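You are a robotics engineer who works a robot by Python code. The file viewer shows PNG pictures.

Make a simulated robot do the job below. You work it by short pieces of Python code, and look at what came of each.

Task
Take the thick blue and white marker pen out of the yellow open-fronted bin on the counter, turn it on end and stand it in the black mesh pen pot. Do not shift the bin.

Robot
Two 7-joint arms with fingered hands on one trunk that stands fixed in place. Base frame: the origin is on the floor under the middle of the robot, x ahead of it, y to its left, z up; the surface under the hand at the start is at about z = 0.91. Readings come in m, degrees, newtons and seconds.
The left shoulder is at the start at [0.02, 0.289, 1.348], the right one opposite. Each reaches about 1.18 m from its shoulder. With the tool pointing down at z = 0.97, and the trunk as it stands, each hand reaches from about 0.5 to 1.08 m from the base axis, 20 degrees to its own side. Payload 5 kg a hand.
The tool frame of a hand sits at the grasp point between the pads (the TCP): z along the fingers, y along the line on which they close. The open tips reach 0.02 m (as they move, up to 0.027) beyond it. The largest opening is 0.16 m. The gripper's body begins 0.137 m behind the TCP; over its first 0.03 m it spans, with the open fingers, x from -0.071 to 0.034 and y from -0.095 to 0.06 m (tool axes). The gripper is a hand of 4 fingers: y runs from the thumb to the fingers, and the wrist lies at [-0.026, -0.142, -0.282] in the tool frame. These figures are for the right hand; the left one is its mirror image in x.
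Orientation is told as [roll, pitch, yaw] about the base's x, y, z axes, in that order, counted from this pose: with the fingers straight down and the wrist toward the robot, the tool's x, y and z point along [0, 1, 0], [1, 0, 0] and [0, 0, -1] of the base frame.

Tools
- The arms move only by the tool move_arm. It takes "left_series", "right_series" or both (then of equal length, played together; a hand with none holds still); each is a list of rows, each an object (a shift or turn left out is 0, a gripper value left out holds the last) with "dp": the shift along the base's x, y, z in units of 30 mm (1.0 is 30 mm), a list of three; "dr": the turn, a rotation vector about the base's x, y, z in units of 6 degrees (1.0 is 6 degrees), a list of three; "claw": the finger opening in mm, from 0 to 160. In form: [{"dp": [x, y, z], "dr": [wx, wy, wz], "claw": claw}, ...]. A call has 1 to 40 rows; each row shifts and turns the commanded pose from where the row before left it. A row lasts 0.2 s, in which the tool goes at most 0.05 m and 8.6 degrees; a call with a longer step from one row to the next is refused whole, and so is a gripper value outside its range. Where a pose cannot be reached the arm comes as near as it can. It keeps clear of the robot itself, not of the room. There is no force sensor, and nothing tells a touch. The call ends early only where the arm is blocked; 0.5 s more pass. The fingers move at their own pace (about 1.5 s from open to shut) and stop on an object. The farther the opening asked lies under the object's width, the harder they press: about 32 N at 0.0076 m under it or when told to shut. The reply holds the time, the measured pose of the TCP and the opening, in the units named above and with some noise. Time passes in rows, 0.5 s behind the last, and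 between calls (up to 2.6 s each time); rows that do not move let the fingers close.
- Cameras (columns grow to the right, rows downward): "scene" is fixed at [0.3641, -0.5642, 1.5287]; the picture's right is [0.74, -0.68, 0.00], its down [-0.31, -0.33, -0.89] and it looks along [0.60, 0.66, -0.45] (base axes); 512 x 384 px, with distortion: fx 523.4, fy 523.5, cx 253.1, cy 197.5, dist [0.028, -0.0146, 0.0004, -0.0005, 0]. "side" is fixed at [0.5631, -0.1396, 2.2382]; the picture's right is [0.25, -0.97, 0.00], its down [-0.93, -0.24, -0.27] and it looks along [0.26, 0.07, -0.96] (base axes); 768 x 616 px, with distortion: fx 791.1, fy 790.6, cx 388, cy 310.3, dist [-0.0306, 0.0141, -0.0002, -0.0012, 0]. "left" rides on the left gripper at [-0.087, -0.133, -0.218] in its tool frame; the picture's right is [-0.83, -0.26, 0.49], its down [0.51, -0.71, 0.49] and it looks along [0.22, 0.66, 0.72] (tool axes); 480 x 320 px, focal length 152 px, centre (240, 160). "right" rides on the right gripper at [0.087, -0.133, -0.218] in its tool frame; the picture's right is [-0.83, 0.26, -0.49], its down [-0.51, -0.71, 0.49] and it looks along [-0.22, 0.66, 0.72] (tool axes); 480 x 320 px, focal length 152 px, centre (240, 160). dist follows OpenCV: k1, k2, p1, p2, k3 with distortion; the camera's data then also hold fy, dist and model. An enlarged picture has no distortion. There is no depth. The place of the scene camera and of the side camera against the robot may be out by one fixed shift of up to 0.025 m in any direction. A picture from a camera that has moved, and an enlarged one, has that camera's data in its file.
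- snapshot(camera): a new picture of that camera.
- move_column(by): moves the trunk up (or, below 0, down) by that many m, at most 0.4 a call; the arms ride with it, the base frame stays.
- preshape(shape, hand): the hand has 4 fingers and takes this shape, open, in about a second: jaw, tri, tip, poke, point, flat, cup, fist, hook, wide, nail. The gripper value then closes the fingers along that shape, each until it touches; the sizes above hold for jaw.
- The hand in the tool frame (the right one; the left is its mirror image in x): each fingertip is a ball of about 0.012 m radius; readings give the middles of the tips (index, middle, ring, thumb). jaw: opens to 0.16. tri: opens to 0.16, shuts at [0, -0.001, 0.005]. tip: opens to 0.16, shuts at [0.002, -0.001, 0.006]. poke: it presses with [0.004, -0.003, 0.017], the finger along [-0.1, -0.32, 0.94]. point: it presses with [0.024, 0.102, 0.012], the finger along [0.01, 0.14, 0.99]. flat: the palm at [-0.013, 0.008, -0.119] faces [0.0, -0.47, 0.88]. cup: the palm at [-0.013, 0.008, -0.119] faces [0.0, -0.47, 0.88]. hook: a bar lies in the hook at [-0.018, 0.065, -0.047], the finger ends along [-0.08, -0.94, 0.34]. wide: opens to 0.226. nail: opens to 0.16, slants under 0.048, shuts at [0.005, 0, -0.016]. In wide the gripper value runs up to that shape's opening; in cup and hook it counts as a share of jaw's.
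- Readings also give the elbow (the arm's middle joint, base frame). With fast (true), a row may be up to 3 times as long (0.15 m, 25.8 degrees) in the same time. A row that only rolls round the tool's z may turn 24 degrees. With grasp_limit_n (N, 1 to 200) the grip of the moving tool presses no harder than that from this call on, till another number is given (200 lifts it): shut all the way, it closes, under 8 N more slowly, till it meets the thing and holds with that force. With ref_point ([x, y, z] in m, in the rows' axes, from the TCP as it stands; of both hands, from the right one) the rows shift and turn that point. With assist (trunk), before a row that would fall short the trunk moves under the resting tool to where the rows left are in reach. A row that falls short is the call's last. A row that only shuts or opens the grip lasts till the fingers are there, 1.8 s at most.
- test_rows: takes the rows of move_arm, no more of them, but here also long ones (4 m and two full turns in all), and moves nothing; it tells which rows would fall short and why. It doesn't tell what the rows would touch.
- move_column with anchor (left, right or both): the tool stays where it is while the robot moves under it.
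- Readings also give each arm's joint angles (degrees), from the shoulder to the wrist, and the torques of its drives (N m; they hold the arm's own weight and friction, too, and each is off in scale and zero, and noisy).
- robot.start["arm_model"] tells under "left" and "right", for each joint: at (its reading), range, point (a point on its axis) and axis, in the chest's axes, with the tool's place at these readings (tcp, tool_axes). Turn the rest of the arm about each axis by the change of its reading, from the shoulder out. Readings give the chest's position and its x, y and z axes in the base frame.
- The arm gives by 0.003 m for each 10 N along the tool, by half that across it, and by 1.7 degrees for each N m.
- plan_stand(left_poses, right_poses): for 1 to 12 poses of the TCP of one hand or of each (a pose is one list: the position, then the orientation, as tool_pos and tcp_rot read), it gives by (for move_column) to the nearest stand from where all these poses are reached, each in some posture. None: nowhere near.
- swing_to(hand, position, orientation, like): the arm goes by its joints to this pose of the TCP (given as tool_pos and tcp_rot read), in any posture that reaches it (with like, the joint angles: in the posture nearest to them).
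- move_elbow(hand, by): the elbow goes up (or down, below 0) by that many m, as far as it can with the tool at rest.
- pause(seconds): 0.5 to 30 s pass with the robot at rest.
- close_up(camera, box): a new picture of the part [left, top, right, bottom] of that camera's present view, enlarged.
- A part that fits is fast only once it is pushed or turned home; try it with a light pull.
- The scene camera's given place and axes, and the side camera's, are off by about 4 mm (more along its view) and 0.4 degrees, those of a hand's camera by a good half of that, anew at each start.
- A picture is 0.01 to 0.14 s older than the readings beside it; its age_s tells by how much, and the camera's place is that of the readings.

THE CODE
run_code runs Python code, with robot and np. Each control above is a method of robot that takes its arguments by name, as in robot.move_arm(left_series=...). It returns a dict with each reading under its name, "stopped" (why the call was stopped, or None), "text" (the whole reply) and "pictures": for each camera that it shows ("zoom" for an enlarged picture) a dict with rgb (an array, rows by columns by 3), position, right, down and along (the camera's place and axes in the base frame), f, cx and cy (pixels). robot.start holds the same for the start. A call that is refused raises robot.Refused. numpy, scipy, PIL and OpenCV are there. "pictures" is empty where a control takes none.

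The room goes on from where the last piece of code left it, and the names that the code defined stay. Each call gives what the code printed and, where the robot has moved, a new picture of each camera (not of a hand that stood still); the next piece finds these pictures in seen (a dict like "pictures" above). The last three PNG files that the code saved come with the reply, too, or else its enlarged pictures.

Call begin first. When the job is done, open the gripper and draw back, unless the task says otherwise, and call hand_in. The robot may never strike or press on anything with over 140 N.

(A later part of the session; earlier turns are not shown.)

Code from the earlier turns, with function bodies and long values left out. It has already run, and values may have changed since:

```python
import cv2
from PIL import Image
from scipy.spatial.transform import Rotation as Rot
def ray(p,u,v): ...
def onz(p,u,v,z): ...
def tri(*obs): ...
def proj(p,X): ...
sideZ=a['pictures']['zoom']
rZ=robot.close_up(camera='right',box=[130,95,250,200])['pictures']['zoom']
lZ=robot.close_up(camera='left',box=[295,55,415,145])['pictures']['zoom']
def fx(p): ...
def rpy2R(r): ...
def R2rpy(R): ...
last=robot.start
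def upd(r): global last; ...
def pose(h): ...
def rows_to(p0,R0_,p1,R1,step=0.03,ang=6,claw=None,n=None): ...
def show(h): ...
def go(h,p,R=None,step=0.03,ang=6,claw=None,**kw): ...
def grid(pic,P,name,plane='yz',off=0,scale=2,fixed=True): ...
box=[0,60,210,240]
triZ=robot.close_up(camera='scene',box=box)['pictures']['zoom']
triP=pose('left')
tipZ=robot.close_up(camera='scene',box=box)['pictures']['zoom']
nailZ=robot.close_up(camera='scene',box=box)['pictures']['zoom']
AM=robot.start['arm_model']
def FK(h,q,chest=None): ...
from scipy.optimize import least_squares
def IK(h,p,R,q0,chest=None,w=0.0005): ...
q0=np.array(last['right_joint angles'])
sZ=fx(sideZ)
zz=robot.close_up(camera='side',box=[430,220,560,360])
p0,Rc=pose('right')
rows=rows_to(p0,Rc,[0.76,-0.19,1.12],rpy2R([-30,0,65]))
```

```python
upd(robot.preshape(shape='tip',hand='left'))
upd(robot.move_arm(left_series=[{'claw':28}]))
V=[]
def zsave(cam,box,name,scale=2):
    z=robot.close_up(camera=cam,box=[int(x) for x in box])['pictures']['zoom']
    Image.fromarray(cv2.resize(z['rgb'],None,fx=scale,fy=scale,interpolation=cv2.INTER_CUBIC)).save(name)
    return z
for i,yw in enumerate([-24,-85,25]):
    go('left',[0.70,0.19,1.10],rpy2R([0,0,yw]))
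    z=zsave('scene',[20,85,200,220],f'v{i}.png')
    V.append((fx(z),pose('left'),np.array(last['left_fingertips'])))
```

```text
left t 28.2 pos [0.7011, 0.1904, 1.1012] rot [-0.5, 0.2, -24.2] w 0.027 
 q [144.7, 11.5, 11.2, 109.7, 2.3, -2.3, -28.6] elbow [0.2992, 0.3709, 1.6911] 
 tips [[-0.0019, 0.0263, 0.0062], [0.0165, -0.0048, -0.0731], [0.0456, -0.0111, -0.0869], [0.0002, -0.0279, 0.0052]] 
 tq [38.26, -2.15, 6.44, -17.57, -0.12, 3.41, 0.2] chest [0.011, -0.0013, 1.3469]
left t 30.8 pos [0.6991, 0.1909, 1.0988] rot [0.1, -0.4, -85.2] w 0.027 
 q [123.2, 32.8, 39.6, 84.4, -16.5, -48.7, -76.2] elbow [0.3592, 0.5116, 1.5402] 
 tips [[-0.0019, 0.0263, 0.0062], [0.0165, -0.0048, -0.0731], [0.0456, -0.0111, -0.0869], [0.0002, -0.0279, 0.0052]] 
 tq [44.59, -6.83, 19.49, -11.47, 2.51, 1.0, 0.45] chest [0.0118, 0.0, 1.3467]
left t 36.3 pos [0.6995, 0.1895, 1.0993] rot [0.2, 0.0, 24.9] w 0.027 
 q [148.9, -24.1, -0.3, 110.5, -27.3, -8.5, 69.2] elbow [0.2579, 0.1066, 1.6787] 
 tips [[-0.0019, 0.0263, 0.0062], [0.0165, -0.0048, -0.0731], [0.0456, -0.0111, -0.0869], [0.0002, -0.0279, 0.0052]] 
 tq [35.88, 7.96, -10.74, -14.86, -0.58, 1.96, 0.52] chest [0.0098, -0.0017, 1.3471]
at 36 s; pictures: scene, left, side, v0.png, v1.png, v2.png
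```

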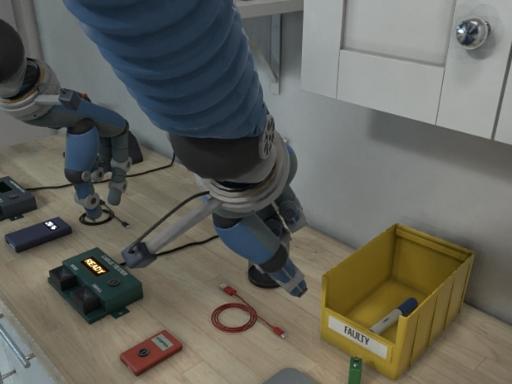

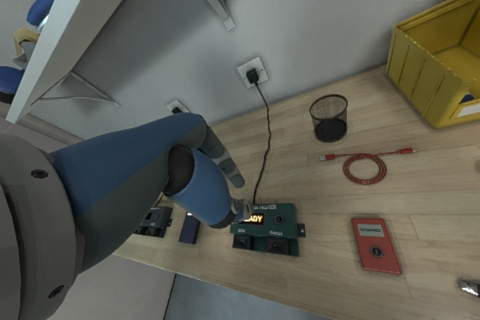

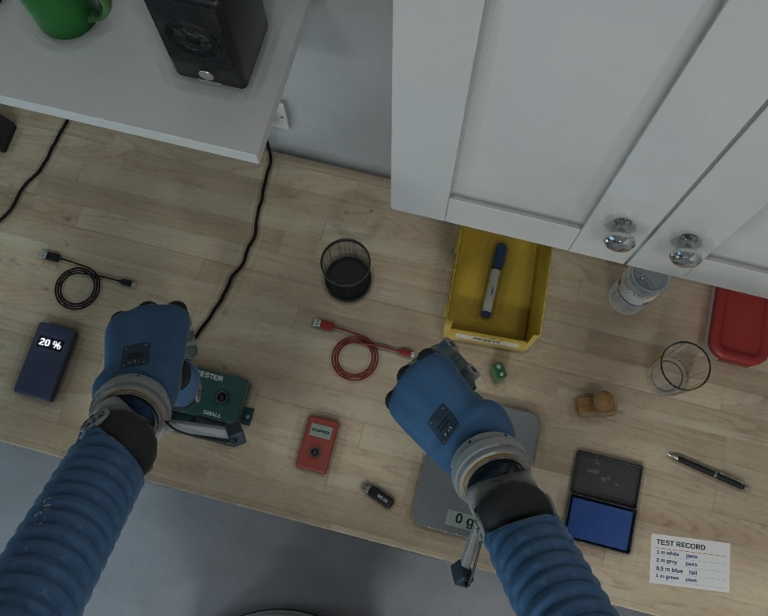

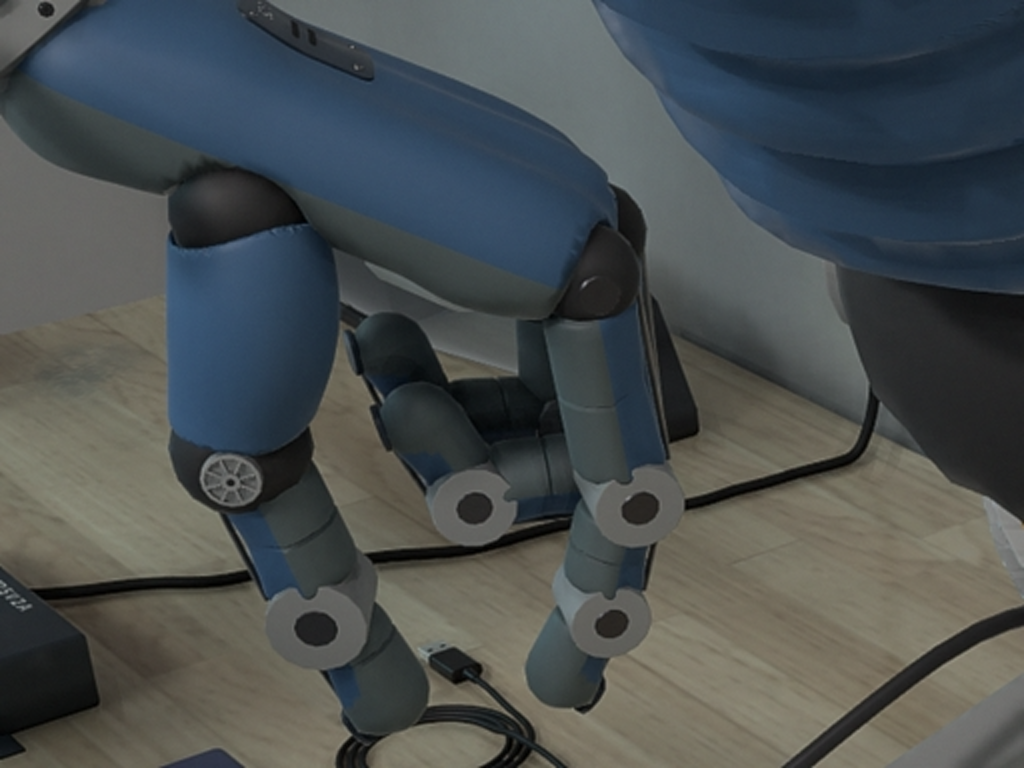

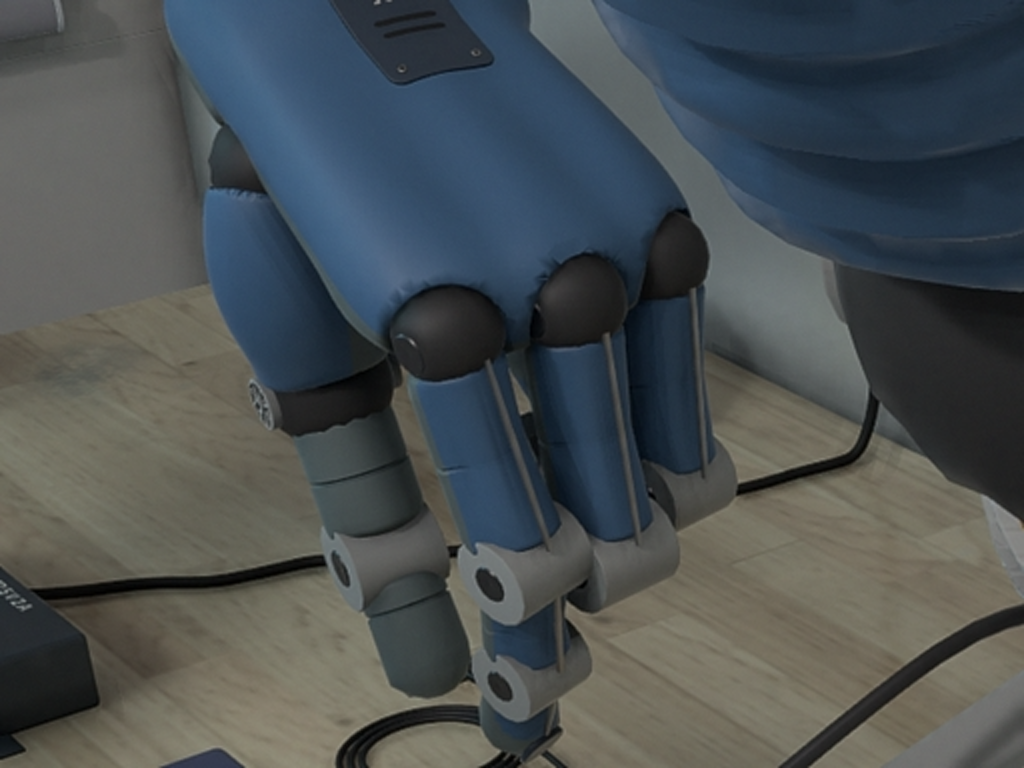

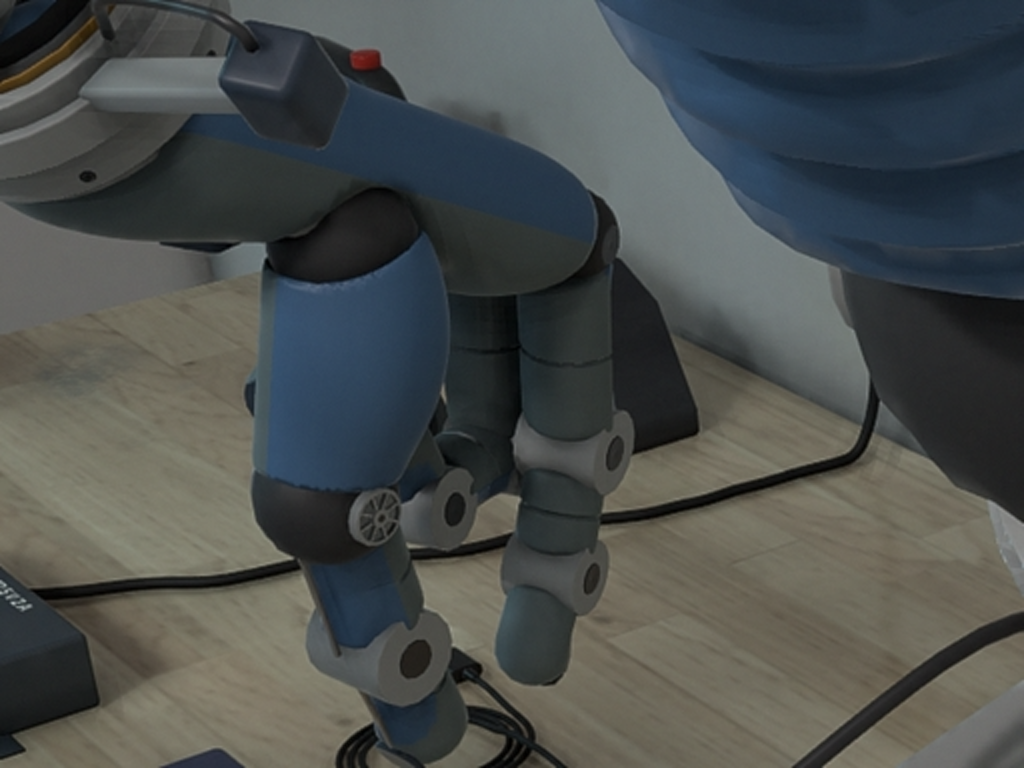

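```python
def tcam(v,tipsuv):
    cam,(p,R),tips=v
    c=dict(cam); c['position']=R.T@(np.array(cam['position'])-p)
    for k in ['right','down','along']: c[k]=R.T@np.array(cam[k])
    uv=proj(c,tips[[0,3]]); d=(np.array(tipsuv)/2-uv); print('offs',d)
    c['cx']+=d[:,0].mean(); c['cy']+=d[:,1].mean(); return c
TC=[tcam(V[0],[(563,672),(388,693)]),tcam(V[1],[(518,722),(427,655)]),tcam(V[2],[(533,648),(422,718)])]
P={'iDIP':[(611,624),(499,685),(591,578)],'iPIP':[(640,509),(489,584),(614,452)],'tIP':[(316,629),(340,569),(415,658)],
'tMCPw':[(231,481),(260,405),(377,517)],'mDIP':[(475,508),None,(453,509)],'iMCP':[(597,272),(448,333),(570,240)],
'tbase':[(235,215),(272,165),(342,250)],'tMCP':[(241,460),(335,385),(322,500)],'mMCP':[(606,230),(582,300),None],
'iPIPc':[(628,497),(526,565),(572,447)],'tIPc':[(322,613),(386,558),(380,648)],'iDIPc':[(603,613),(532,672),(554,572)]}
for k,v in P.items(): print(k,tri(*[(TC[i],v[i][0]/2,v[i][1]/2) for i in range(3) if v[i]]))
def onplane(c,u,v,ax,val):
    o,d=ray(c,u/2,v/2); return o+d*(val-o[ax])/d[ax]
print('mPIP',onplane(TC[1],632,558,0,0.016),'rPIP',onplane(TC[1],692,485,0,0.045),'rMCP',onplane(TC[1],670,255,0,0.045))
print('mm per 2x px',0.9/TC[0]['f']/2)
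for nm,uv,x in [('th out1',(167,250),-0.005),('th out2',(168,450),-0.005),('iPIP out',(686,503),-0.02),('iMCP out',(645,240),0.0)]: print(nm,onplane(TC[0],*uv,0,x))
```

```text
offs [[ 3.5014 11.2342]
 [ 9.0118 11.9733]]
offs [[ 6.475  12.5504]
 [ 8.4538  9.0897]]
offs [[5.63   7.9297]
 [8.9405 6.7523]]
iDIP (array([-0.015 ,  0.0398, -0.0142]), [0.0, 0.0004, 0.0004])
iPIP (array([-0.0201,  0.0517, -0.0521]), [0.0002, 0.0002, 0.0001])
tIP (array([-0.015 , -0.0429, -0.0252]), [0.0002, 0.0005, 0.0003])
tMCPw (array([-0.0231, -0.0582, -0.0769]), [0.0002, 0.0005, 0.0002])
mDIP (array([ 0.0053,  0.0059, -0.0478]), [0.0002, 0.0002])
iMCP (array([-0.0178,  0.0462, -0.1234]), [0.0014, 0.001, 0.0019])
tbase (array([-0.0135, -0.0459, -0.1492]), [0.0, 0.002, 0.002])
tMCP (array([-0.0012, -0.0552, -0.0762]), [0.0021, 0.002, 0.0009])
mMCP (array([ 0.0198,  0.0536, -0.1249]), [0.0005, 0.0005])
iPIPc (array([-0.0066,  0.0494, -0.0519]), [0.0012, 0.0007, 0.0005])
tIPc (array([-0.0009, -0.0408, -0.0243]), [0.0008, 0.0009, 0.0004])
iDIPc (array([-0.0029,  0.0385, -0.0135]), [0.0009, 0.0002, 0.0007])
mPIP [ 0.016   0.0685 -0.0529] rPIP [ 0.045   0.0591 -0.0634] rMCP [ 0.045   0.061  -0.1336]
mm per 2x px 0.0003018108651911469
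th out1 [-0.005  -0.0651 -0.1386]
th out2 [-0.005  -0.0743 -0.081 ]
iPIP out [-0.02    0.0649 -0.0521]
iMCP out [ 0.      0.0629 -0.1266]
at 36 s; pictures: none, as the robot has not moved
```

```python
def chain(pts):
    out=[]
    for (a,ra),(b,rb) in zip(pts[:-1],pts[1:]):
        for t in np.linspace(0,1,5): out.append([*(np.array(a)*(1-t)+np.array(b)*t),ra*(1-t)+rb*t])
    return out
HM={'thumb':chain([((0,-0.028,0.005),0.0125),((0.001,-0.042,-0.025),0.016),((0.004,-0.056,-0.077),0.020),((0.009,-0.048,-0.115),0.025),((0.0135,-0.046,-0.149),0.022)]),
'index':chain([((0.002,0.026,0.006),0.012),((0.003,0.039,-0.014),0.0135),((0.007,0.050,-0.052),0.0155),((0.0178,0.046,-0.1234),0.015)]),
'middle':chain([((-0.016,-0.006,-0.073),0.012),((-0.017,0.006,-0.048),0.0135),((-0.018,0.054,-0.055),0.015),((-0.02,0.05,-0.125),0.015)]),
'ring':chain([((-0.045,-0.011,-0.087),0.012),((-0.047,0.005,-0.06),0.0135),((-0.05,0.052,-0.066),0.015),((-0.058,0.045,-0.135),0.015)]),
'palm':sum([chain([((x,0.035,-0.135),0.022),((x,-0.085,-0.185),0.024)]) for x in (0.014,-0.02,-0.055)],[])+chain([((-0.026,-0.11,-0.22),0.05),((-0.026,-0.142,-0.282),0.05)]),
'cam':[[0.087,-0.133,-0.218,0.025]]}
HS=np.array(sum(HM.values(),[])); HN=sum([[k]*len(v) for k,v in HM.items()],[])
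# bin frame: origin front centre (outer face), u along length, v left
BY=np.radians(4.2); BO=np.array([0.882,-0.2290,0]); BR=Rot.from_euler('z',BY).as_matrix()
def boxes():
    W=0.075;t=0.0035
    return {'L':([0,W-t,0.91],[0.235,W,1.036]),'R':([0,-W,0.91],[0.235,-W+t,1.036]),'lip':([-0.002,-W,0.91],[0.005,W,0.983]),'back':([0.228,-W,0.91],[0.235,W,1.036]),
    'fL':([0,W-0.014,0.91],[0.004,W,1.036]),'fR':([0,-W,0.91],[0.004,-W+0.014,1.036]),'cab':([0.03,-0.6,1.295],[0.4,0.18,2.0])}
def clear(p,R,verbose=False):
    X=(HS[:,:3]@R.T+p-BO)@BR; out={}
    for k,(lo,hi) in boxes().items():
        d=np.linalg.norm(np.maximum(0,np.maximum(np.array(lo)-X,X-np.array(hi))),axis=1)-HS[:,3]
        out[k]=(round(float(d.min()),4),HN[d.argmin()])
    return out if verbose else min(v[0] for v in out.values())
for ps in [90,75,70,65,60,55,45]:
  for al in [15,25,35,45]:
    best=max((clear(np.array([gx,-0.2195,0.932]),rpy2R([-al,pt,ps])),pt,gx) for pt in np.arange(-20,21,1.) for gx in [0.95,0.96,0.97])
    o=clear(np.array([best[2],-0.2195,0.932]),rpy2R([-al,best[1],ps]),True)
    print(ps,al,best,{k:v for k,v in o.items() if v[0]<0.015})
```

```text
90 15 (-0.0001, np.float64(-1.0), 0.96) {'L': (0.0001, 'middle'), 'R': (-0.0001, 'thumb'), 'fR': (0.0123, 'thumb')}
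90 25 (0.0001, np.float64(-1.0), 0.97) {'L': (0.0001, 'middle'), 'R': (0.0002, 'thumb'), 'fL': (0.0066, 'index'), 'fR': (0.0034, 'thumb')}
90 35 (-0.0056, np.float64(-2.0), 0.97) {'L': (0.0003, 'middle'), 'R': (0.0001, 'thumb'), 'lip': (0.0068, 'thumb'), 'fL': (-0.0056, 'index'), 'fR': (-0.005, 'thumb')}
90 45 (-0.009, np.float64(-1.0), 0.97) {'L': (-0.0014, 'middle'), 'R': (0.002, 'thumb'), 'lip': (-0.009, 'thumb'), 'fL': (-0.0086, 'index'), 'fR': (-0.0049, 'thumb')}
75 15 (0.0033, np.float64(-5.0), 0.97) {'L': (0.0033, 'index'), 'R': (0.0036, 'thumb'), 'fR': (0.0118, 'thumb')}
75 25 (0.0018, np.float64(-8.0), 0.97) {'L': (0.002, 'index'), 'R': (0.0051, 'thumb'), 'lip': (0.0076, 'thumb'), 'fL': (0.0124, 'palm'), 'fR': (0.0018, 'thumb')}
75 35 (-0.0083, np.float64(-10.0), 0.97) {'L': (-0.0025, 'index'), 'R': (0.0081, 'thumb'), 'lip': (-0.0083, 'thumb'), 'fL': (-0.0074, 'palm'), 'fR': (0.0016, 'thumb')}
75 45 (-0.015, np.float64(17.0), 0.97) {'L': (-0.015, 'middle'), 'lip': (0.0012, 'thumb'), 'fL': (-0.0138, 'palm')}
70 15 (0.0045, np.float64(-7.0), 0.97) {'L': (0.0045, 'index'), 'R': (0.0054, 'thumb'), 'fR': (0.0092, 'thumb')}
70 25 (0.0014, np.float64(-10.0), 0.97) {'L': (0.0014, 'index'), 'R': (0.0083, 'thumb'), 'lip': (0.0024, 'thumb'), 'fL': (0.0135, 'palm'), 'fR': (0.0039, 'thumb')}
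70 35 (-0.0102, np.float64(-9.0), 0.97) {'L': (-0.01, 'index'), 'R': (0.0149, 'thumb'), 'lip': (-0.0102, 'thumb'), 'fL': (-0.0098, 'palm'), 'fR': (0.008, 'thumb')}
70 45 (-0.0149, np.float64(9.0), 0.97) {'L': (-0.0145, 'ring'), 'lip': (-0.0058, 'thumb'), 'fL': (-0.0149, 'palm')}
65 15 (0.0059, np.float64(-10.0), 0.97) {'L': (0.0074, 'index'), 'R': (0.0069, 'thumb'), 'lip': (0.0117, 'thumb'), 'fR': (0.0059, 'thumb')}
65 25 (-0.0015, np.float64(-11.0), 0.97) {'L': (-0.0005, 'index'), 'R': (0.0128, 'thumb'), 'lip': (-0.0015, 'thumb'), 'fL': (0.0146, 'palm'), 'fR': (0.0077, 'thumb')}
65 35 (-0.0139, np.float64(-10.0), 0.97) {'L': (-0.0139, 'index'), 'lip': (-0.0133, 'thumb'), 'fL': (-0.0067, 'palm'), 'fR': (0.0118, 'thumb')}
65 45 (-0.015, np.float64(7.0), 0.96) {'L': (-0.015, 'ring'), 'lip': (-0.0129, 'thumb'), 'fL': (-0.0093, 'palm')}
60 15 (0.0071, np.float64(-11.0), 0.97) {'L': (0.0071, 'index'), 'R': (0.0109, 'thumb'), 'lip': (0.0071, 'thumb'), 'fR': (0.0079, 'thumb')}
60 25 (-0.0038, np.float64(-11.0), 0.97) {'L': (-0.0035, 'index'), 'lip': (-0.0038, 'thumb'), 'fR': (0.0125, 'thumb')}
60 35 (-0.015, np.float64(14.0), 0.97) {'L': (-0.015, 'middle'), 'lip': (0.0107, 'thumb'), 'fL': (-0.0015, 'palm')}
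60 45 (-0.015, np.float64(20.0), 0.95) {'L': (-0.015, 'ring'), 'lip': (-0.0103, 'thumb'), 'fL': (0.0013, 'palm')}
55 15 (0.0042, np.float64(-10.0), 0.97) {'L': (0.0042, 'index'), 'lip': (0.0049, 'thumb'), 'fR': (0.014, 'thumb')}
55 25 (-0.0065, np.float64(-11.0), 0.97) {'L': (-0.006, 'index'), 'lip': (-0.0065, 'thumb'), 'fL': (0.0143, 'palm')}
55 35 (-0.0131, np.float64(10.0), 0.97) {'L': (-0.0131, 'middle'), 'lip': (0.0062, 'thumb'), 'fL': (-0.0014, 'palm')}
55 45 (-0.0146, np.float64(3.0), 0.97) {'L': (-0.0146, 'palm'), 'lip': (-0.0135, 'thumb'), 'fL': (-0.0143, 'palm')}
45 15 (0.0013, np.float64(-9.0), 0.97) {'L': (0.0013, 'index'), 'lip': (0.0015, 'thumb')}
45 25 (-0.0102, np.float64(-11.0), 0.97) {'L': (-0.0098, 'index'), 'lip': (-0.0102, 'thumb'), 'fL': (0.011, 'palm')}
45 35 (-0.0124, np.float64(16.0), 0.97) {'L': (-0.0124, 'middle'), 'lip': (0.0134, 'thumb'), 'fL': (-0.0055, 'thumb')}
45 45 (-0.0129, np.float64(4.0), 0.97) {'L': (-0.0129, 'middle'), 'lip': (-0.0122, 'thumb'), 'fL': (-0.012, 'palm')}
at 36 s; pictures: none, as the robot has not moved
```

```python
def wrist(p,R): return p+R@np.array([-0.026,-0.142,-0.282])
SHO=np.array([0.02,-0.289])
for gx in [0.955,0.965,0.975,0.99]:
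  for ps in [70,65,60,55,50,40,20]:
    res=[]
    for al in np.arange(-10,26,2.5):
      for pt in np.arange(-30,11,1.):
        p=np.array([gx,-0.2195,0.932]);R=rpy2R([-al,pt,ps]);w=wrist(p,R)
        d=np.linalg.norm(w[:2]-SHO)
        if d<0.84: res.append((clear(p,R),float(al),float(pt),round(float(d),3)))
    b=max(res);o=clear(np.array([gx,-0.2195,0.932]),rpy2R([-b[1],b[2],ps]),True)
    print(gx,ps,b,{k:v for k,v in o.items() if v[0]<0.02})
```

```text
0.955 70 (0.0021, 15.0, -7.0, 0.834) {'L': (0.0034, 'index'), 'R': (0.0065, 'thumb'), 'lip': (0.0053, 'thumb'), 'fR': (0.0021, 'thumb')}
0.955 65 (0.0038, 12.5, -7.0, 0.832) {'L': (0.0038, 'index'), 'R': (0.0092, 'thumb'), 'lip': (0.0048, 'thumb'), 'fR': (0.0051, 'thumb')}
0.955 60 (0.0049, 7.5, -8.0, 0.839) {'L': (0.009, 'index'), 'R': (0.0089, 'thumb'), 'lip': (0.0056, 'thumb'), 'fR': (0.0049, 'thumb')}
0.955 55 (0.0055, 5.0, -7.0, 0.839) {'L': (0.0107, 'index'), 'R': (0.0121, 'thumb'), 'lip': (0.0055, 'thumb'), 'fR': (0.0086, 'thumb')}
0.955 50 (0.0057, 5.0, -3.0, 0.837) {'L': (0.0057, 'index'), 'lip': (0.0062, 'thumb'), 'fR': (0.0158, 'thumb')}
0.955 40 (0.0077, 2.5, 1.0, 0.839) {'L': (0.0077, 'index'), 'lip': (0.008, 'thumb')}
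0.955 20 (0.0089, 2.5, 7.0, 0.84) {'L': (0.016, 'index'), 'lip': (0.0089, 'thumb')}
0.965 70 (0.0038, 17.5, -8.0, 0.831) {'L': (0.0038, 'index'), 'R': (0.0062, 'thumb'), 'lip': (0.0099, 'thumb'), 'fR': (0.004, 'thumb')}
0.965 65 (0.0056, 12.5, -9.0, 0.839) {'L': (0.0074, 'index'), 'R': (0.0065, 'thumb'), 'lip': (0.011, 'thumb'), 'fR': (0.0056, 'thumb')}
0.965 60 (0.0081, 10.0, -9.0, 0.836) {'L': (0.0091, 'index'), 'R': (0.0092, 'thumb'), 'lip': (0.0101, 'thumb'), 'fR': (0.0081, 'thumb')}
0.965 55 (0.0102, 7.5, -8.0, 0.836) {'L': (0.0102, 'index'), 'R': (0.0126, 'thumb'), 'lip': (0.0106, 'thumb'), 'fR': (0.012, 'thumb')}
0.965 50 (0.0112, 5.0, -7.0, 0.836) {'L': (0.0121, 'index'), 'R': (0.0158, 'thumb'), 'lip': (0.0112, 'thumb'), 'fR': (0.0158, 'thumb')}
0.965 40 (0.0128, 0.0, -4.0, 0.84) {'L': (0.0179, 'index'), 'R': (0.0164, 'ring'), 'lip': (0.0128, 'thumb')}
0.965 20 (0.0163, 0.0, 4.0, 0.839) {'R': (0.0183, 'ring'), 'lip': (0.0163, 'thumb')}
0.975 70 (0.0045, 17.5, -9.0, 0.84) {'L': (0.0059, 'index'), 'R': (0.0045, 'thumb'), 'lip': (0.0177, 'thumb'), 'fR': (0.0069, 'thumb')}
0.975 65 (0.0065, 15.0, -10.0, 0.836) {'L': (0.0077, 'index'), 'R': (0.0065, 'thumb'), 'lip': (0.0164, 'thumb'), 'fR': (0.0085, 'thumb')}
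0.975 60 (0.0088, 12.5, -10.0, 0.833) {'L': (0.0088, 'index'), 'R': (0.0094, 'thumb'), 'lip': (0.0154, 'thumb'), 'fR': (0.0116, 'thumb')}
0.975 55 (0.0114, 10.0, -11.0, 0.828) {'L': (0.0122, 'index'), 'R': (0.0114, 'thumb'), 'lip': (0.0135, 'thumb'), 'fR': (0.0124, 'thumb')}
0.975 50 (0.0138, 7.5, -10.0, 0.828) {'L': (0.0138, 'index'), 'R': (0.015, 'thumb'), 'lip': (0.0138, 'thumb'), 'fR': (0.0163, 'thumb')}
0.975 40 (0.0169, 2.5, -6.0, 0.835) {'L': (0.0172, 'index'), 'R': (0.0169, 'ring'), 'lip': (0.0179, 'thumb')}
0.975 20 (0.02, 2.5, 2.0, 0.836) {}
0.99 70 (0.005, 25.0, -12.0, 0.818) {'L': (0.0059, 'index'), 'R': (0.005, 'thumb'), 'lip': (0.0164, 'thumb'), 'fR': (0.0067, 'thumb')}
0.99 65 (0.0071, 22.5, -14.0, 0.812) {'L': (0.0079, 'index'), 'R': (0.0071, 'thumb'), 'lip': (0.0147, 'thumb'), 'fR': (0.008, 'thumb')}
0.99 60 (0.0091, 20.0, -15.0, 0.807) {'L': (0.0091, 'index'), 'R': (0.01, 'thumb'), 'lip': (0.014, 'thumb'), 'fR': (0.0107, 'thumb')}
0.99 55 (0.0116, 12.5, -12.0, 0.831) {'L': (0.0117, 'index'), 'R': (0.0116, 'thumb'), 'fR': (0.0194, 'thumb')}
0.99 50 (0.0148, 12.5, -15.0, 0.811) {'L': (0.0149, 'index'), 'R': (0.0148, 'thumb'), 'lip': (0.0169, 'thumb'), 'fR': (0.0172, 'thumb')}
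0.99 40 (0.0168, 5.0, -8.0, 0.834) {'L': (0.0168, 'index'), 'R': (0.0171, 'ring')}
0.99 20 (0.02, 5.0, -3.0, 0.823) {}
at 36 s; pictures: none, as the robot has not moved
```

```python
RG=rpy2R([-10,-8,53])
print(robot.plan_stand(right_poses=[[0.98,-0.22,0.93,-10,-8,53],[0.98,-0.22,1.04,-10,-8,53]])['text'])
go('left',[0.66,0.16,1.12],rpy2R([0,0,10]))
upd(robot.move_column(by=-0.11,anchor='both'));show('right');show('left')
go('right',[0.80,-0.22,1.09],RG)
upd(robot.move_arm(right_series=[{'claw':42}]));show('right')
p0,Rc=pose('right')
print(robot.test_rows(right_series=rows_to(p0,Rc,[0.98,-0.22,1.02],RG)+rows_to(np.array([0.98,-0.22,1.02]),RG,[0.98,-0.22,0.93],RG))['text'])
```

```text
by: None
left t 37.5 pos [0.6618, 0.1634, 1.1226] rot [0.3, -0.3, 10.4] w 0.027 
 q [155.2, -20.3, 4.1, 117.8, -33.2, -0.6, 61.3] elbow [0.2265, 0.1308, 1.712] 
 tips [[-0.0019, 0.0263, 0.0062], [0.0165, -0.0048, -0.0731], [0.0456, -0.0111, -0.0869], [0.0002, -0.0279, 0.0052]] 
 tq [33.68, 8.87, -8.65, -16.86, -0.4, 2.36, 0.34] chest [0.0099, -0.0021, 1.3473]
right t 39.8 pos [0.7597, -0.1902, 1.1209] rot [-30.0, -0.3, 65.2] w 0.0287 
 q [149.4, 20.8, 21.8, 104.6, -31.1, -9.8, -47.9] elbow [0.2627, -0.4356, 1.587] 
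 tips [[0.0023, 0.0253, 0.0062], [-0.016, -0.0056, -0.0724], [-0.045, -0.0106, -0.0875], [-0.0003, -0.0277, 0.0036]] 
 tq [39.48, -2.45, 15.42, -17.07, 0.94, 4.42, 0.31] chest [0.008, -0.0009, 1.2386]
left t 39.8 pos [0.6615, 0.1632, 1.1228] rot [-0.1, 0.0, 10.4] w 0.027 
 q [163.6, -7.4, 11.7, 113.6, -38.5, -18.1, 58.7] elbow [0.1772, 0.222, 1.6515] 
 tips [[-0.0019, 0.0263, 0.0062], [0.0165, -0.0048, -0.0731], [0.0456, -0.0111, -0.0869], [0.0002, -0.0279, 0.0052]] 
 tq [31.17, 6.03, -1.39, -21.97, -1.02, 2.46, 0.43] chest [0.008, -0.0009, 1.2386]
right t 42.0 pos [0.8026, -0.2179, 1.0866] rot [-10.2, -7.7, 53.0] w 0.0287 
 q [136.3, 31.2, 30.4, 90.1, -22.7, -22.6, -46.7] elbow [0.3123, -0.5067, 1.5002] 
 tips [[0.0023, 0.0253, 0.0062], [-0.016, -0.0056, -0.0724], [-0.045, -0.0106, -0.0875], [-0.0003, -0.0277, 0.0036]] 
 tq [45.81, -6.98, 20.15, -14.69, 1.5, 3.7, 0.31] chest [0.0094, -0.0004, 1.2369]
right t 43.1 pos [0.8025, -0.2181, 1.0866] rot [-10.2, -7.7, 53.0] w 0.0421 
 q [136.3, 31.2, 30.4, 90.1, -22.7, -22.6, -46.7] elbow [0.3123, -0.5067, 1.5002] 
 tips [[0.0011, 0.0323, 0.0062], [-0.016, -0.0056, -0.0724], [-0.045, -0.0106, -0.0875], [0.0002, -0.0349, 0.0039]] 
 tq [46.45, -6.42, 21.02, -15.85, 1.61, 3.63, 0.27] chest [0.0095, -0.0005, 1.2369]
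every row is in reach
right fingertips at the last pose, as now bent (base frame): [[0.998, -0.194, 0.931], [0.971, -0.236, 1.005], [0.987, -0.257, 1.023], [0.958, -0.248, 0.924]]
at 43 s; pictures: scene, right, left, side
```

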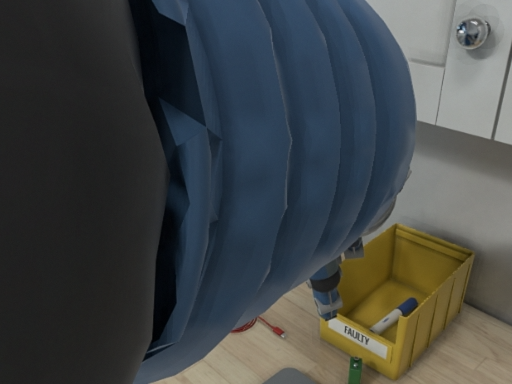

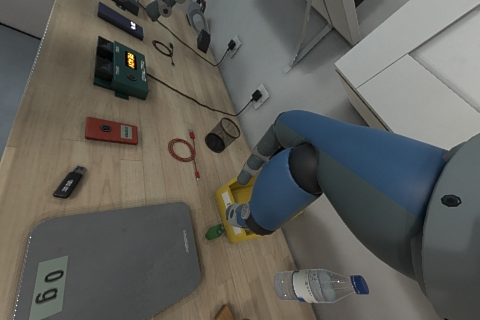

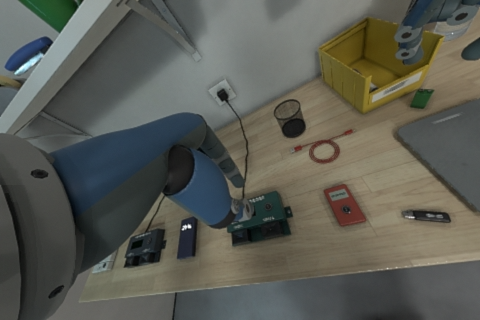

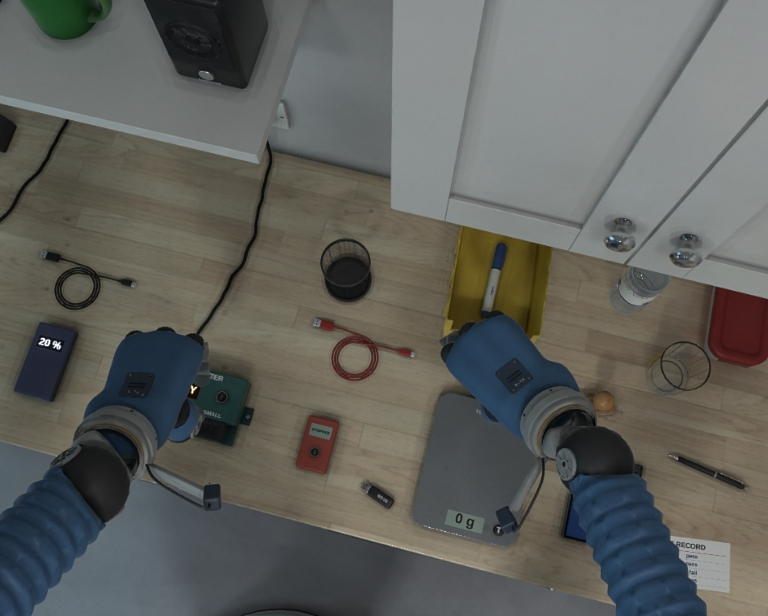

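```python
def setopen(w):
    global HS,HN
    d=(w-0.028)/2
    HM['thumb']=chain([((0,-0.028-d,0.004),0.0125),((0.001,-0.042-0.8*d,-0.025),0.016),((0.004,-0.056-0.45*d,-0.077),0.020),((0.009,-0.048-0.2*d,-0.115),0.025),((0.0135,-0.046,-0.149),0.022)])
    HM['index']=chain([((0.002,0.026+d,0.006),0.012),((0.003,0.039+0.85*d,-0.014),0.0135),((0.007,0.050+0.55*d,-0.052),0.0155),((0.0178,0.046,-0.1234),0.015)])
    HS=np.array(sum(HM.values(),[]))
setopen(0.042)
for p in [[0.87,-0.225,1.07],[0.92,-0.222,1.04],[0.98,-0.22,1.03],[0.98,-0.22,0.98],[0.98,-0.22,0.93]]:
    print(p,{k:v for k,v in clear(np.array(p),RG,True).items() if v[0]<0.06})
go('right',[0.87,-0.225,1.07],RG)
go('left',[0.72,0.01,1.03],rpy2R([0,0,25]))
L1=robot.snapshot(camera='left')['pictures']['left']
print(L1['position'],proj(L1,[[0.98,-0.22,0.92],[0.88,-0.155,1.035],[0.885,-0.3,1.035],[1.11,-0.28,1.03],[0.88,-0.3,0.91]]))
```

```text
[0.87, -0.225, 1.07] {'L': (0.0401, 'index'), 'R': (0.053, 'thumb'), 'fL': (0.0327, 'index'), 'fR': (0.0453, 'thumb'), 'cab': (0.055, 'palm')}
[0.92, -0.222, 1.04] {'L': (0.0255, 'index'), 'R': (0.0305, 'thumb'), 'lip': (0.0371, 'thumb'), 'fL': (0.0513, 'index'), 'fR': (0.0209, 'thumb'), 'cab': (0.0563, 'palm')}
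[0.98, -0.22, 1.03] {'L': (0.0231, 'index'), 'R': (0.0245, 'thumb'), 'fR': (0.0459, 'thumb'), 'cab': (0.0104, 'palm')}
[0.98, -0.22, 0.98] {'L': (0.0088, 'index'), 'R': (0.0143, 'thumb'), 'lip': (0.0404, 'thumb'), 'fR': (0.0235, 'thumb'), 'cab': (0.0374, 'palm')}
[0.98, -0.22, 0.93] {'L': (0.0076, 'index'), 'R': (0.0128, 'thumb'), 'lip': (0.0173, 'thumb'), 'back': (0.059, 'ring'), 'fL': (0.0569, 'palm'), 'fR': (0.02, 'thumb')}
right t 44.9 pos [0.8687, -0.2263, 1.0729] rot [-9.8, -7.8, 53.0] w 0.042 
 q [126.6, 29.1, 36.3, 75.5, -21.1, -28.8, -51.5] elbow [0.3591, -0.4898, 1.4557] 
 tips [[0.0011, 0.0323, 0.0062], [-0.016, -0.0056, -0.0724], [-0.045, -0.0106, -0.0875], [0.0002, -0.0349, 0.0039]] 
 tq [48.95, -5.58, 21.98, -14.79, 1.93, 3.28, 0.17] chest [0.0099, -0.0004, 1.2369]
left t 47.0 pos [0.7186, 0.0097, 1.0271] rot [0.3, 0.2, 24.8] w 0.027 
 q [145.6, -17.8, 24.2, 93.9, -54.2, -37.5, 96.1] elbow [0.2813, 0.1386, 1.5704] 
 tips [[-0.0019, 0.0263, 0.0062], [0.0165, -0.0048, -0.0731], [0.0456, -0.0111, -0.0869], [0.0002, -0.0279, 0.0052]] 
 tq [38.76, 14.95, -3.16, -18.12, -2.57, 0.18, 0.49] chest [0.0113, -0.0022, 1.2373]
[ 0.638  -0.1269  1.2448] [[357.5178  96.0285]
 [330.9564  94.8166]
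 [462.0389  50.1031]
 [379.5474   3.5094]
 [425.4331 119.821 ]]
at 47 s; pictures: scene, right, left, side
```

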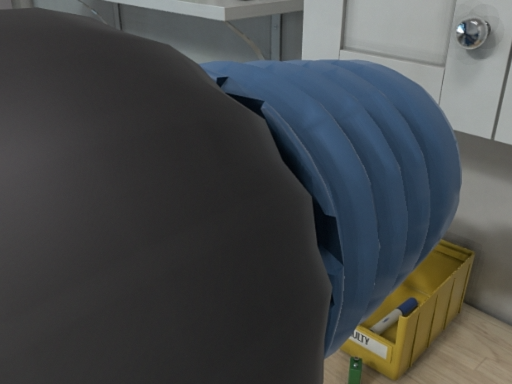

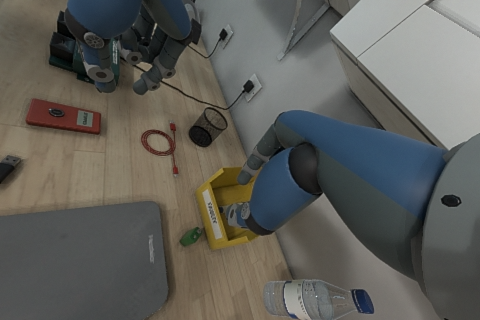

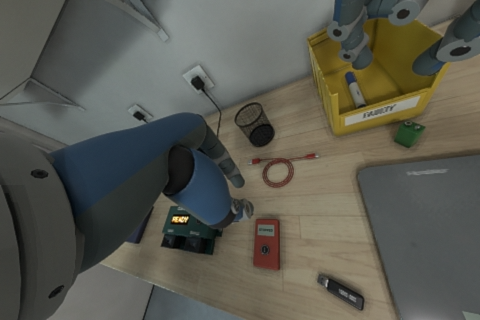

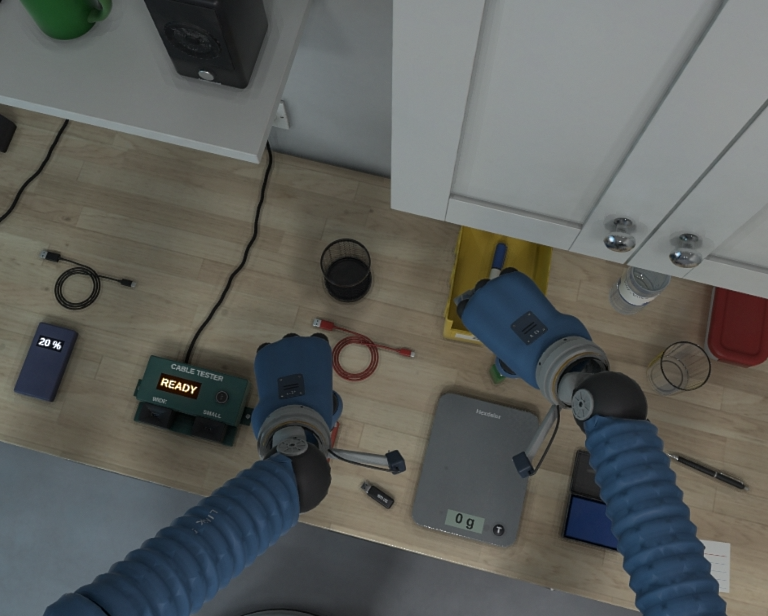

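```python
def look(cam,target,half=0.13,size=900,up=(0,0,1)):
    base=robot.snapshot(camera=cam)['pictures'][cam]
    if cam in('scene','side'): base=fx(base)
    o=np.array(base['position']);al=np.array(target)-o;D=np.linalg.norm(al);al/=D
    rt=np.cross(al,up);rt/=np.linalg.norm(rt);dn=np.cross(al,rt)
    cs=[np.array(target)+a*half*rt+b*half*dn for a in(-1,1) for b in(-1,1)]
    uv=proj(base,cs);H,W=base['rgb'].shape[:2]
    box=[max(0,int(uv[:,0].min())),max(0,int(uv[:,1].min())),min(W,int(uv[:,0].max())+1),min(H,int(uv[:,1].max())+1)]
    z=robot.close_up(camera=cam,box=box)['pictures']['zoom']
    if cam in('scene','side'): z=fx(z)
    v=dict(position=o,right=rt,down=dn,along=al,f=size/2/half*D,cx=size/2,cy=size/2)
    u,w=np.meshgrid(np.arange(size),np.arange(size))
    X=o+((u.ravel()-size/2)/v['f'])[:,None]*rt+((w.ravel()-size/2)/v['f'])[:,None]*dn+al
    m=(proj(z,X)-0.5).astype(np.float32)
    v['rgb']=cv2.remap(z['rgb'],m[:,0].reshape(size,size),m[:,1].reshape(size,size),cv2.INTER_CUBIC)
    return v
def binlines():
    W=0.075;L=0.235;T=1.035
    P=lambda u,v,z:BO+BR@np.array([u,v,z])
    return [(P(0,W,T),P(L,W,T)),(P(0,-W,T),P(L,-W,T)),(P(L,W,T),P(L,-W,T)),(P(0,W,T),P(0,W,0.91)),(P(0,-W,T),P(0,-W,0.91)),(P(0,W,0.91),P(0,-W,0.91)),(P(0,W,0.982),P(0,-W,0.982))]
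MK=[np.array([0.9275,-0.2197,0.923]),np.array([1.067,-0.219,0.923])]
def over(v,name,lines=(),spheres=(),gain=1.4):
    im=np.clip(v['rgb'].astype(float)*gain,0,255).astype(np.uint8)
    for a,b in lines:
        uv=proj(v,[a,b]);cv2.line(im,tuple(np.int32(uv[0])),tuple(np.int32(uv[1])),(255,0,0),1,cv2.LINE_AA)
    for s in spheres:
        uv=proj(v,s[:3])[0];d=(np.array(s[:3])-v['position'])@v['along'];cv2.circle(im,tuple(np.int32(uv)),int(v['f']*s[3]/d),(0,255,0),1,cv2.LINE_AA)
    Image.fromarray(im).save(name)
def handS(h='right'):
    p,R=pose(h);S_=np.array([HM[k][i] for k in['thumb','index','middle','ring'] for i in (0,4,9,14)])
    return np.c_[S_[:,:3]@R.T+p,S_[:,3]]
def tipsW(h='right'):
    p,R=pose(h);return np.array(last[h+'_fingertips'])@R.T+p
vl=look('left',[0.93,-0.225,1.01],0.13);over(vl,'l.png',binlines()+[MK],handS())
vr=look('right',[0.92,-0.225,1.0],0.13);over(vr,'r.png',binlines()+[MK],handS())
```

```text
at 47 s; pictures: l.png, r.png
```

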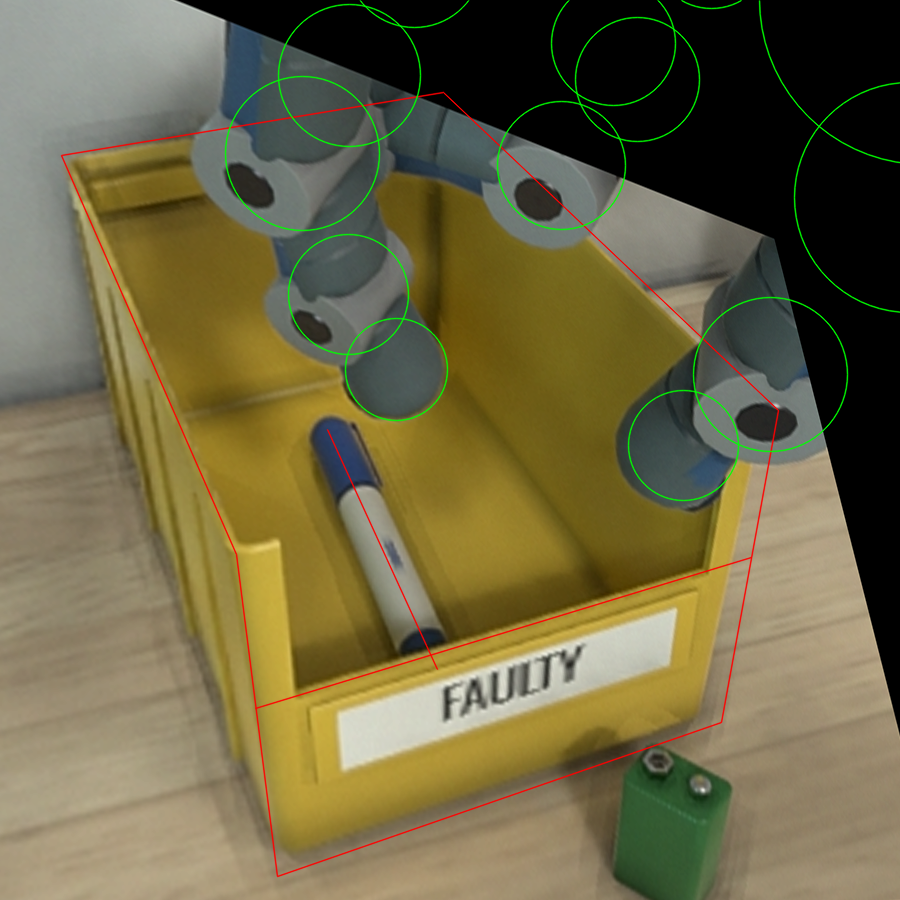

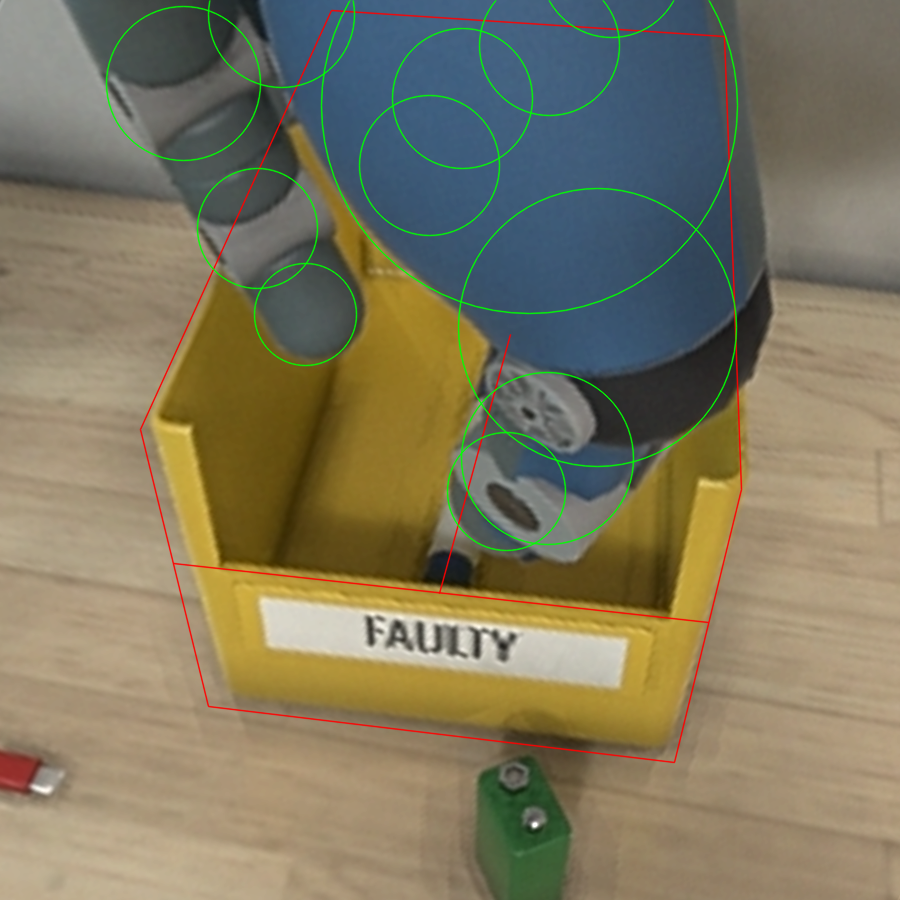

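```python
for k,(a_,b_) in dict(flL=((277,542),(190,428)),jL=((294,697),(221,567)),jR=((706,573),(670,612)),TL=((338,712),(259,597)),TR=((677,609),(627,632)),BL=((342,771),(268,645)),BR=((671,665),(620,688)),mk=((420,632),(451,553)),bt=((657,761),(514,775)),idx=((394,370),(315,312))).items():
    X,e=tri((vl,*a_),(vr,*b_));print(k,X,e,(X-BO)@BR)
print(tipsW())
zs=fx(zz['pictures']['zoom'])
print('side: flL',onz(zs,198,441,1.036),'flR',onz(zs,552,504,1.036),'jL',onz(zs,192,477,0.983),'jR',onz(zs,524,538,0.983))
for nm,uv in dict(Li1=(242,30),Li2=(176,425),Ri1=(630,120),Ri2=(582,490),Lo1=(235,28),Ro1=(636,121)).items(): X=onz(zs,*uv,1.036);print(nm,X,(X-BO)@BR)
for nm,uv in dict(tip=(413,100),mid=(389,212),rear=(341,421),wl=(368,215),wr=(409,222)).items(): X=onz(zs,*uv,0.923);print(nm,X,(X-BO)@BR)
print('tip',tri((vl,328,425),(rZ,245,138),(lZ,165,170)),'mid',tri((vl,358,489),(rZ,231,158),(lZ,192,187)))
print('floor corner BR',tri((vl,441,335),(lZ,189,130)),'floor BL',tri((vr,365,272),(rZ,211,99)))
print('counter',onz(vl,290,855,0.91),onz(vr,232,698,0.91),tri((vl,290,855),(vr,232,698)))
```

```text
flL [ 0.8823 -0.1648  1.0316] [0.0004, 0.0004] [0.005  0.064  1.0316]
jL [ 0.8828 -0.1653  0.9758] [0.0, 0.0] [0.0055 0.0635 0.9758]
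jR [ 0.8955 -0.2939  0.9727] [0.0007, 0.0007] [ 0.0087 -0.0657  0.9727]
TL [ 0.8808 -0.1765  0.9677] [0.0002, 0.0002] [0.0027 0.0524 0.9677]
TR [ 0.8913 -0.283   0.9653] [0.001, 0.001] [ 0.0054 -0.0545  0.9653]
BL [ 0.8814 -0.1764  0.943 ] [0.0001, 0.0001] [0.0032 0.0525 0.943 ]
BR [ 0.8898 -0.2834  0.9414] [0.0001, 0.0001] [ 0.0038 -0.0548  0.9414]
mk [ 0.946  -0.2197  0.9227] [0.0, 0.0] [0.0645 0.0045 0.9227]
bt [ 0.8487 -0.2582  0.9523] [0.0005, 0.0005] [-0.0353 -0.0266  0.9523]
idx [ 0.8921 -0.1982  1.0678] [0.0001, 0.0001] [0.0123 0.0299 1.0678]
[[ 0.888  -0.1986  1.0706]
 [ 0.8615 -0.2395  1.145 ]
 [ 0.8776 -0.2613  1.1639]
 [ 0.8481 -0.2524  1.0638]]
side: flL [ 0.8806 -0.167   1.036 ] flR [ 0.8895 -0.2928  1.036 ] jL [ 0.8816 -0.1688  0.983 ] jR [ 0.8896 -0.2918  0.983 ]
Li1 [ 1.0361 -0.147   1.036 ] [0.1597 0.0704 1.036 ]
Li2 [ 0.8844 -0.1582  1.036 ] [0.0076 0.0705 1.036 ]
Ri1 [ 1.0373 -0.2912  1.036 ] [ 0.1503 -0.0734  1.036 ]
Ri2 [ 0.8971 -0.302   1.036 ] [ 0.0097 -0.0739  1.036 ]
Lo1 [ 1.0363 -0.1444  1.036 ] [0.16   0.0731 1.036 ]
Ro1 [ 1.0374 -0.2934  1.036 ] [ 0.1503 -0.0756  1.036 ]
tip [ 1.0708 -0.2194  0.923 ] [ 0.189  -0.0043  0.923 ]
mid [ 1.0224 -0.2203  0.923 ] [ 0.1406 -0.0016  0.923 ]
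rear [ 0.9341 -0.2206  0.923 ] [0.0526 0.0046 0.923 ]
wl [ 1.0191 -0.2125  0.923 ] [0.1379 0.0064 0.923 ]
wr [ 1.0203 -0.2288  0.923 ] [ 0.1379 -0.0099  0.923 ]
tip (array([ 1.0666, -0.219 ,  0.9243]), [0.0009, 0.0007, 0.0005]) mid (array([ 1.0213, -0.2198,  0.9257]), [0.0012, 0.0007, 0.0008])
floor corner BR (array([ 1.1009, -0.2753,  0.9313]), [0.005, 0.005]) floor BL (array([ 1.1023, -0.1466,  0.918 ]), [0.0001, 0.0001])
counter [ 0.8826 -0.1593  0.91  ] [ 0.881  -0.1606  0.91  ] (array([ 0.8831, -0.1596,  0.908 ]), [0.0008, 0.0008])
at 47 s; pictures: none, as the robot has not moved
```

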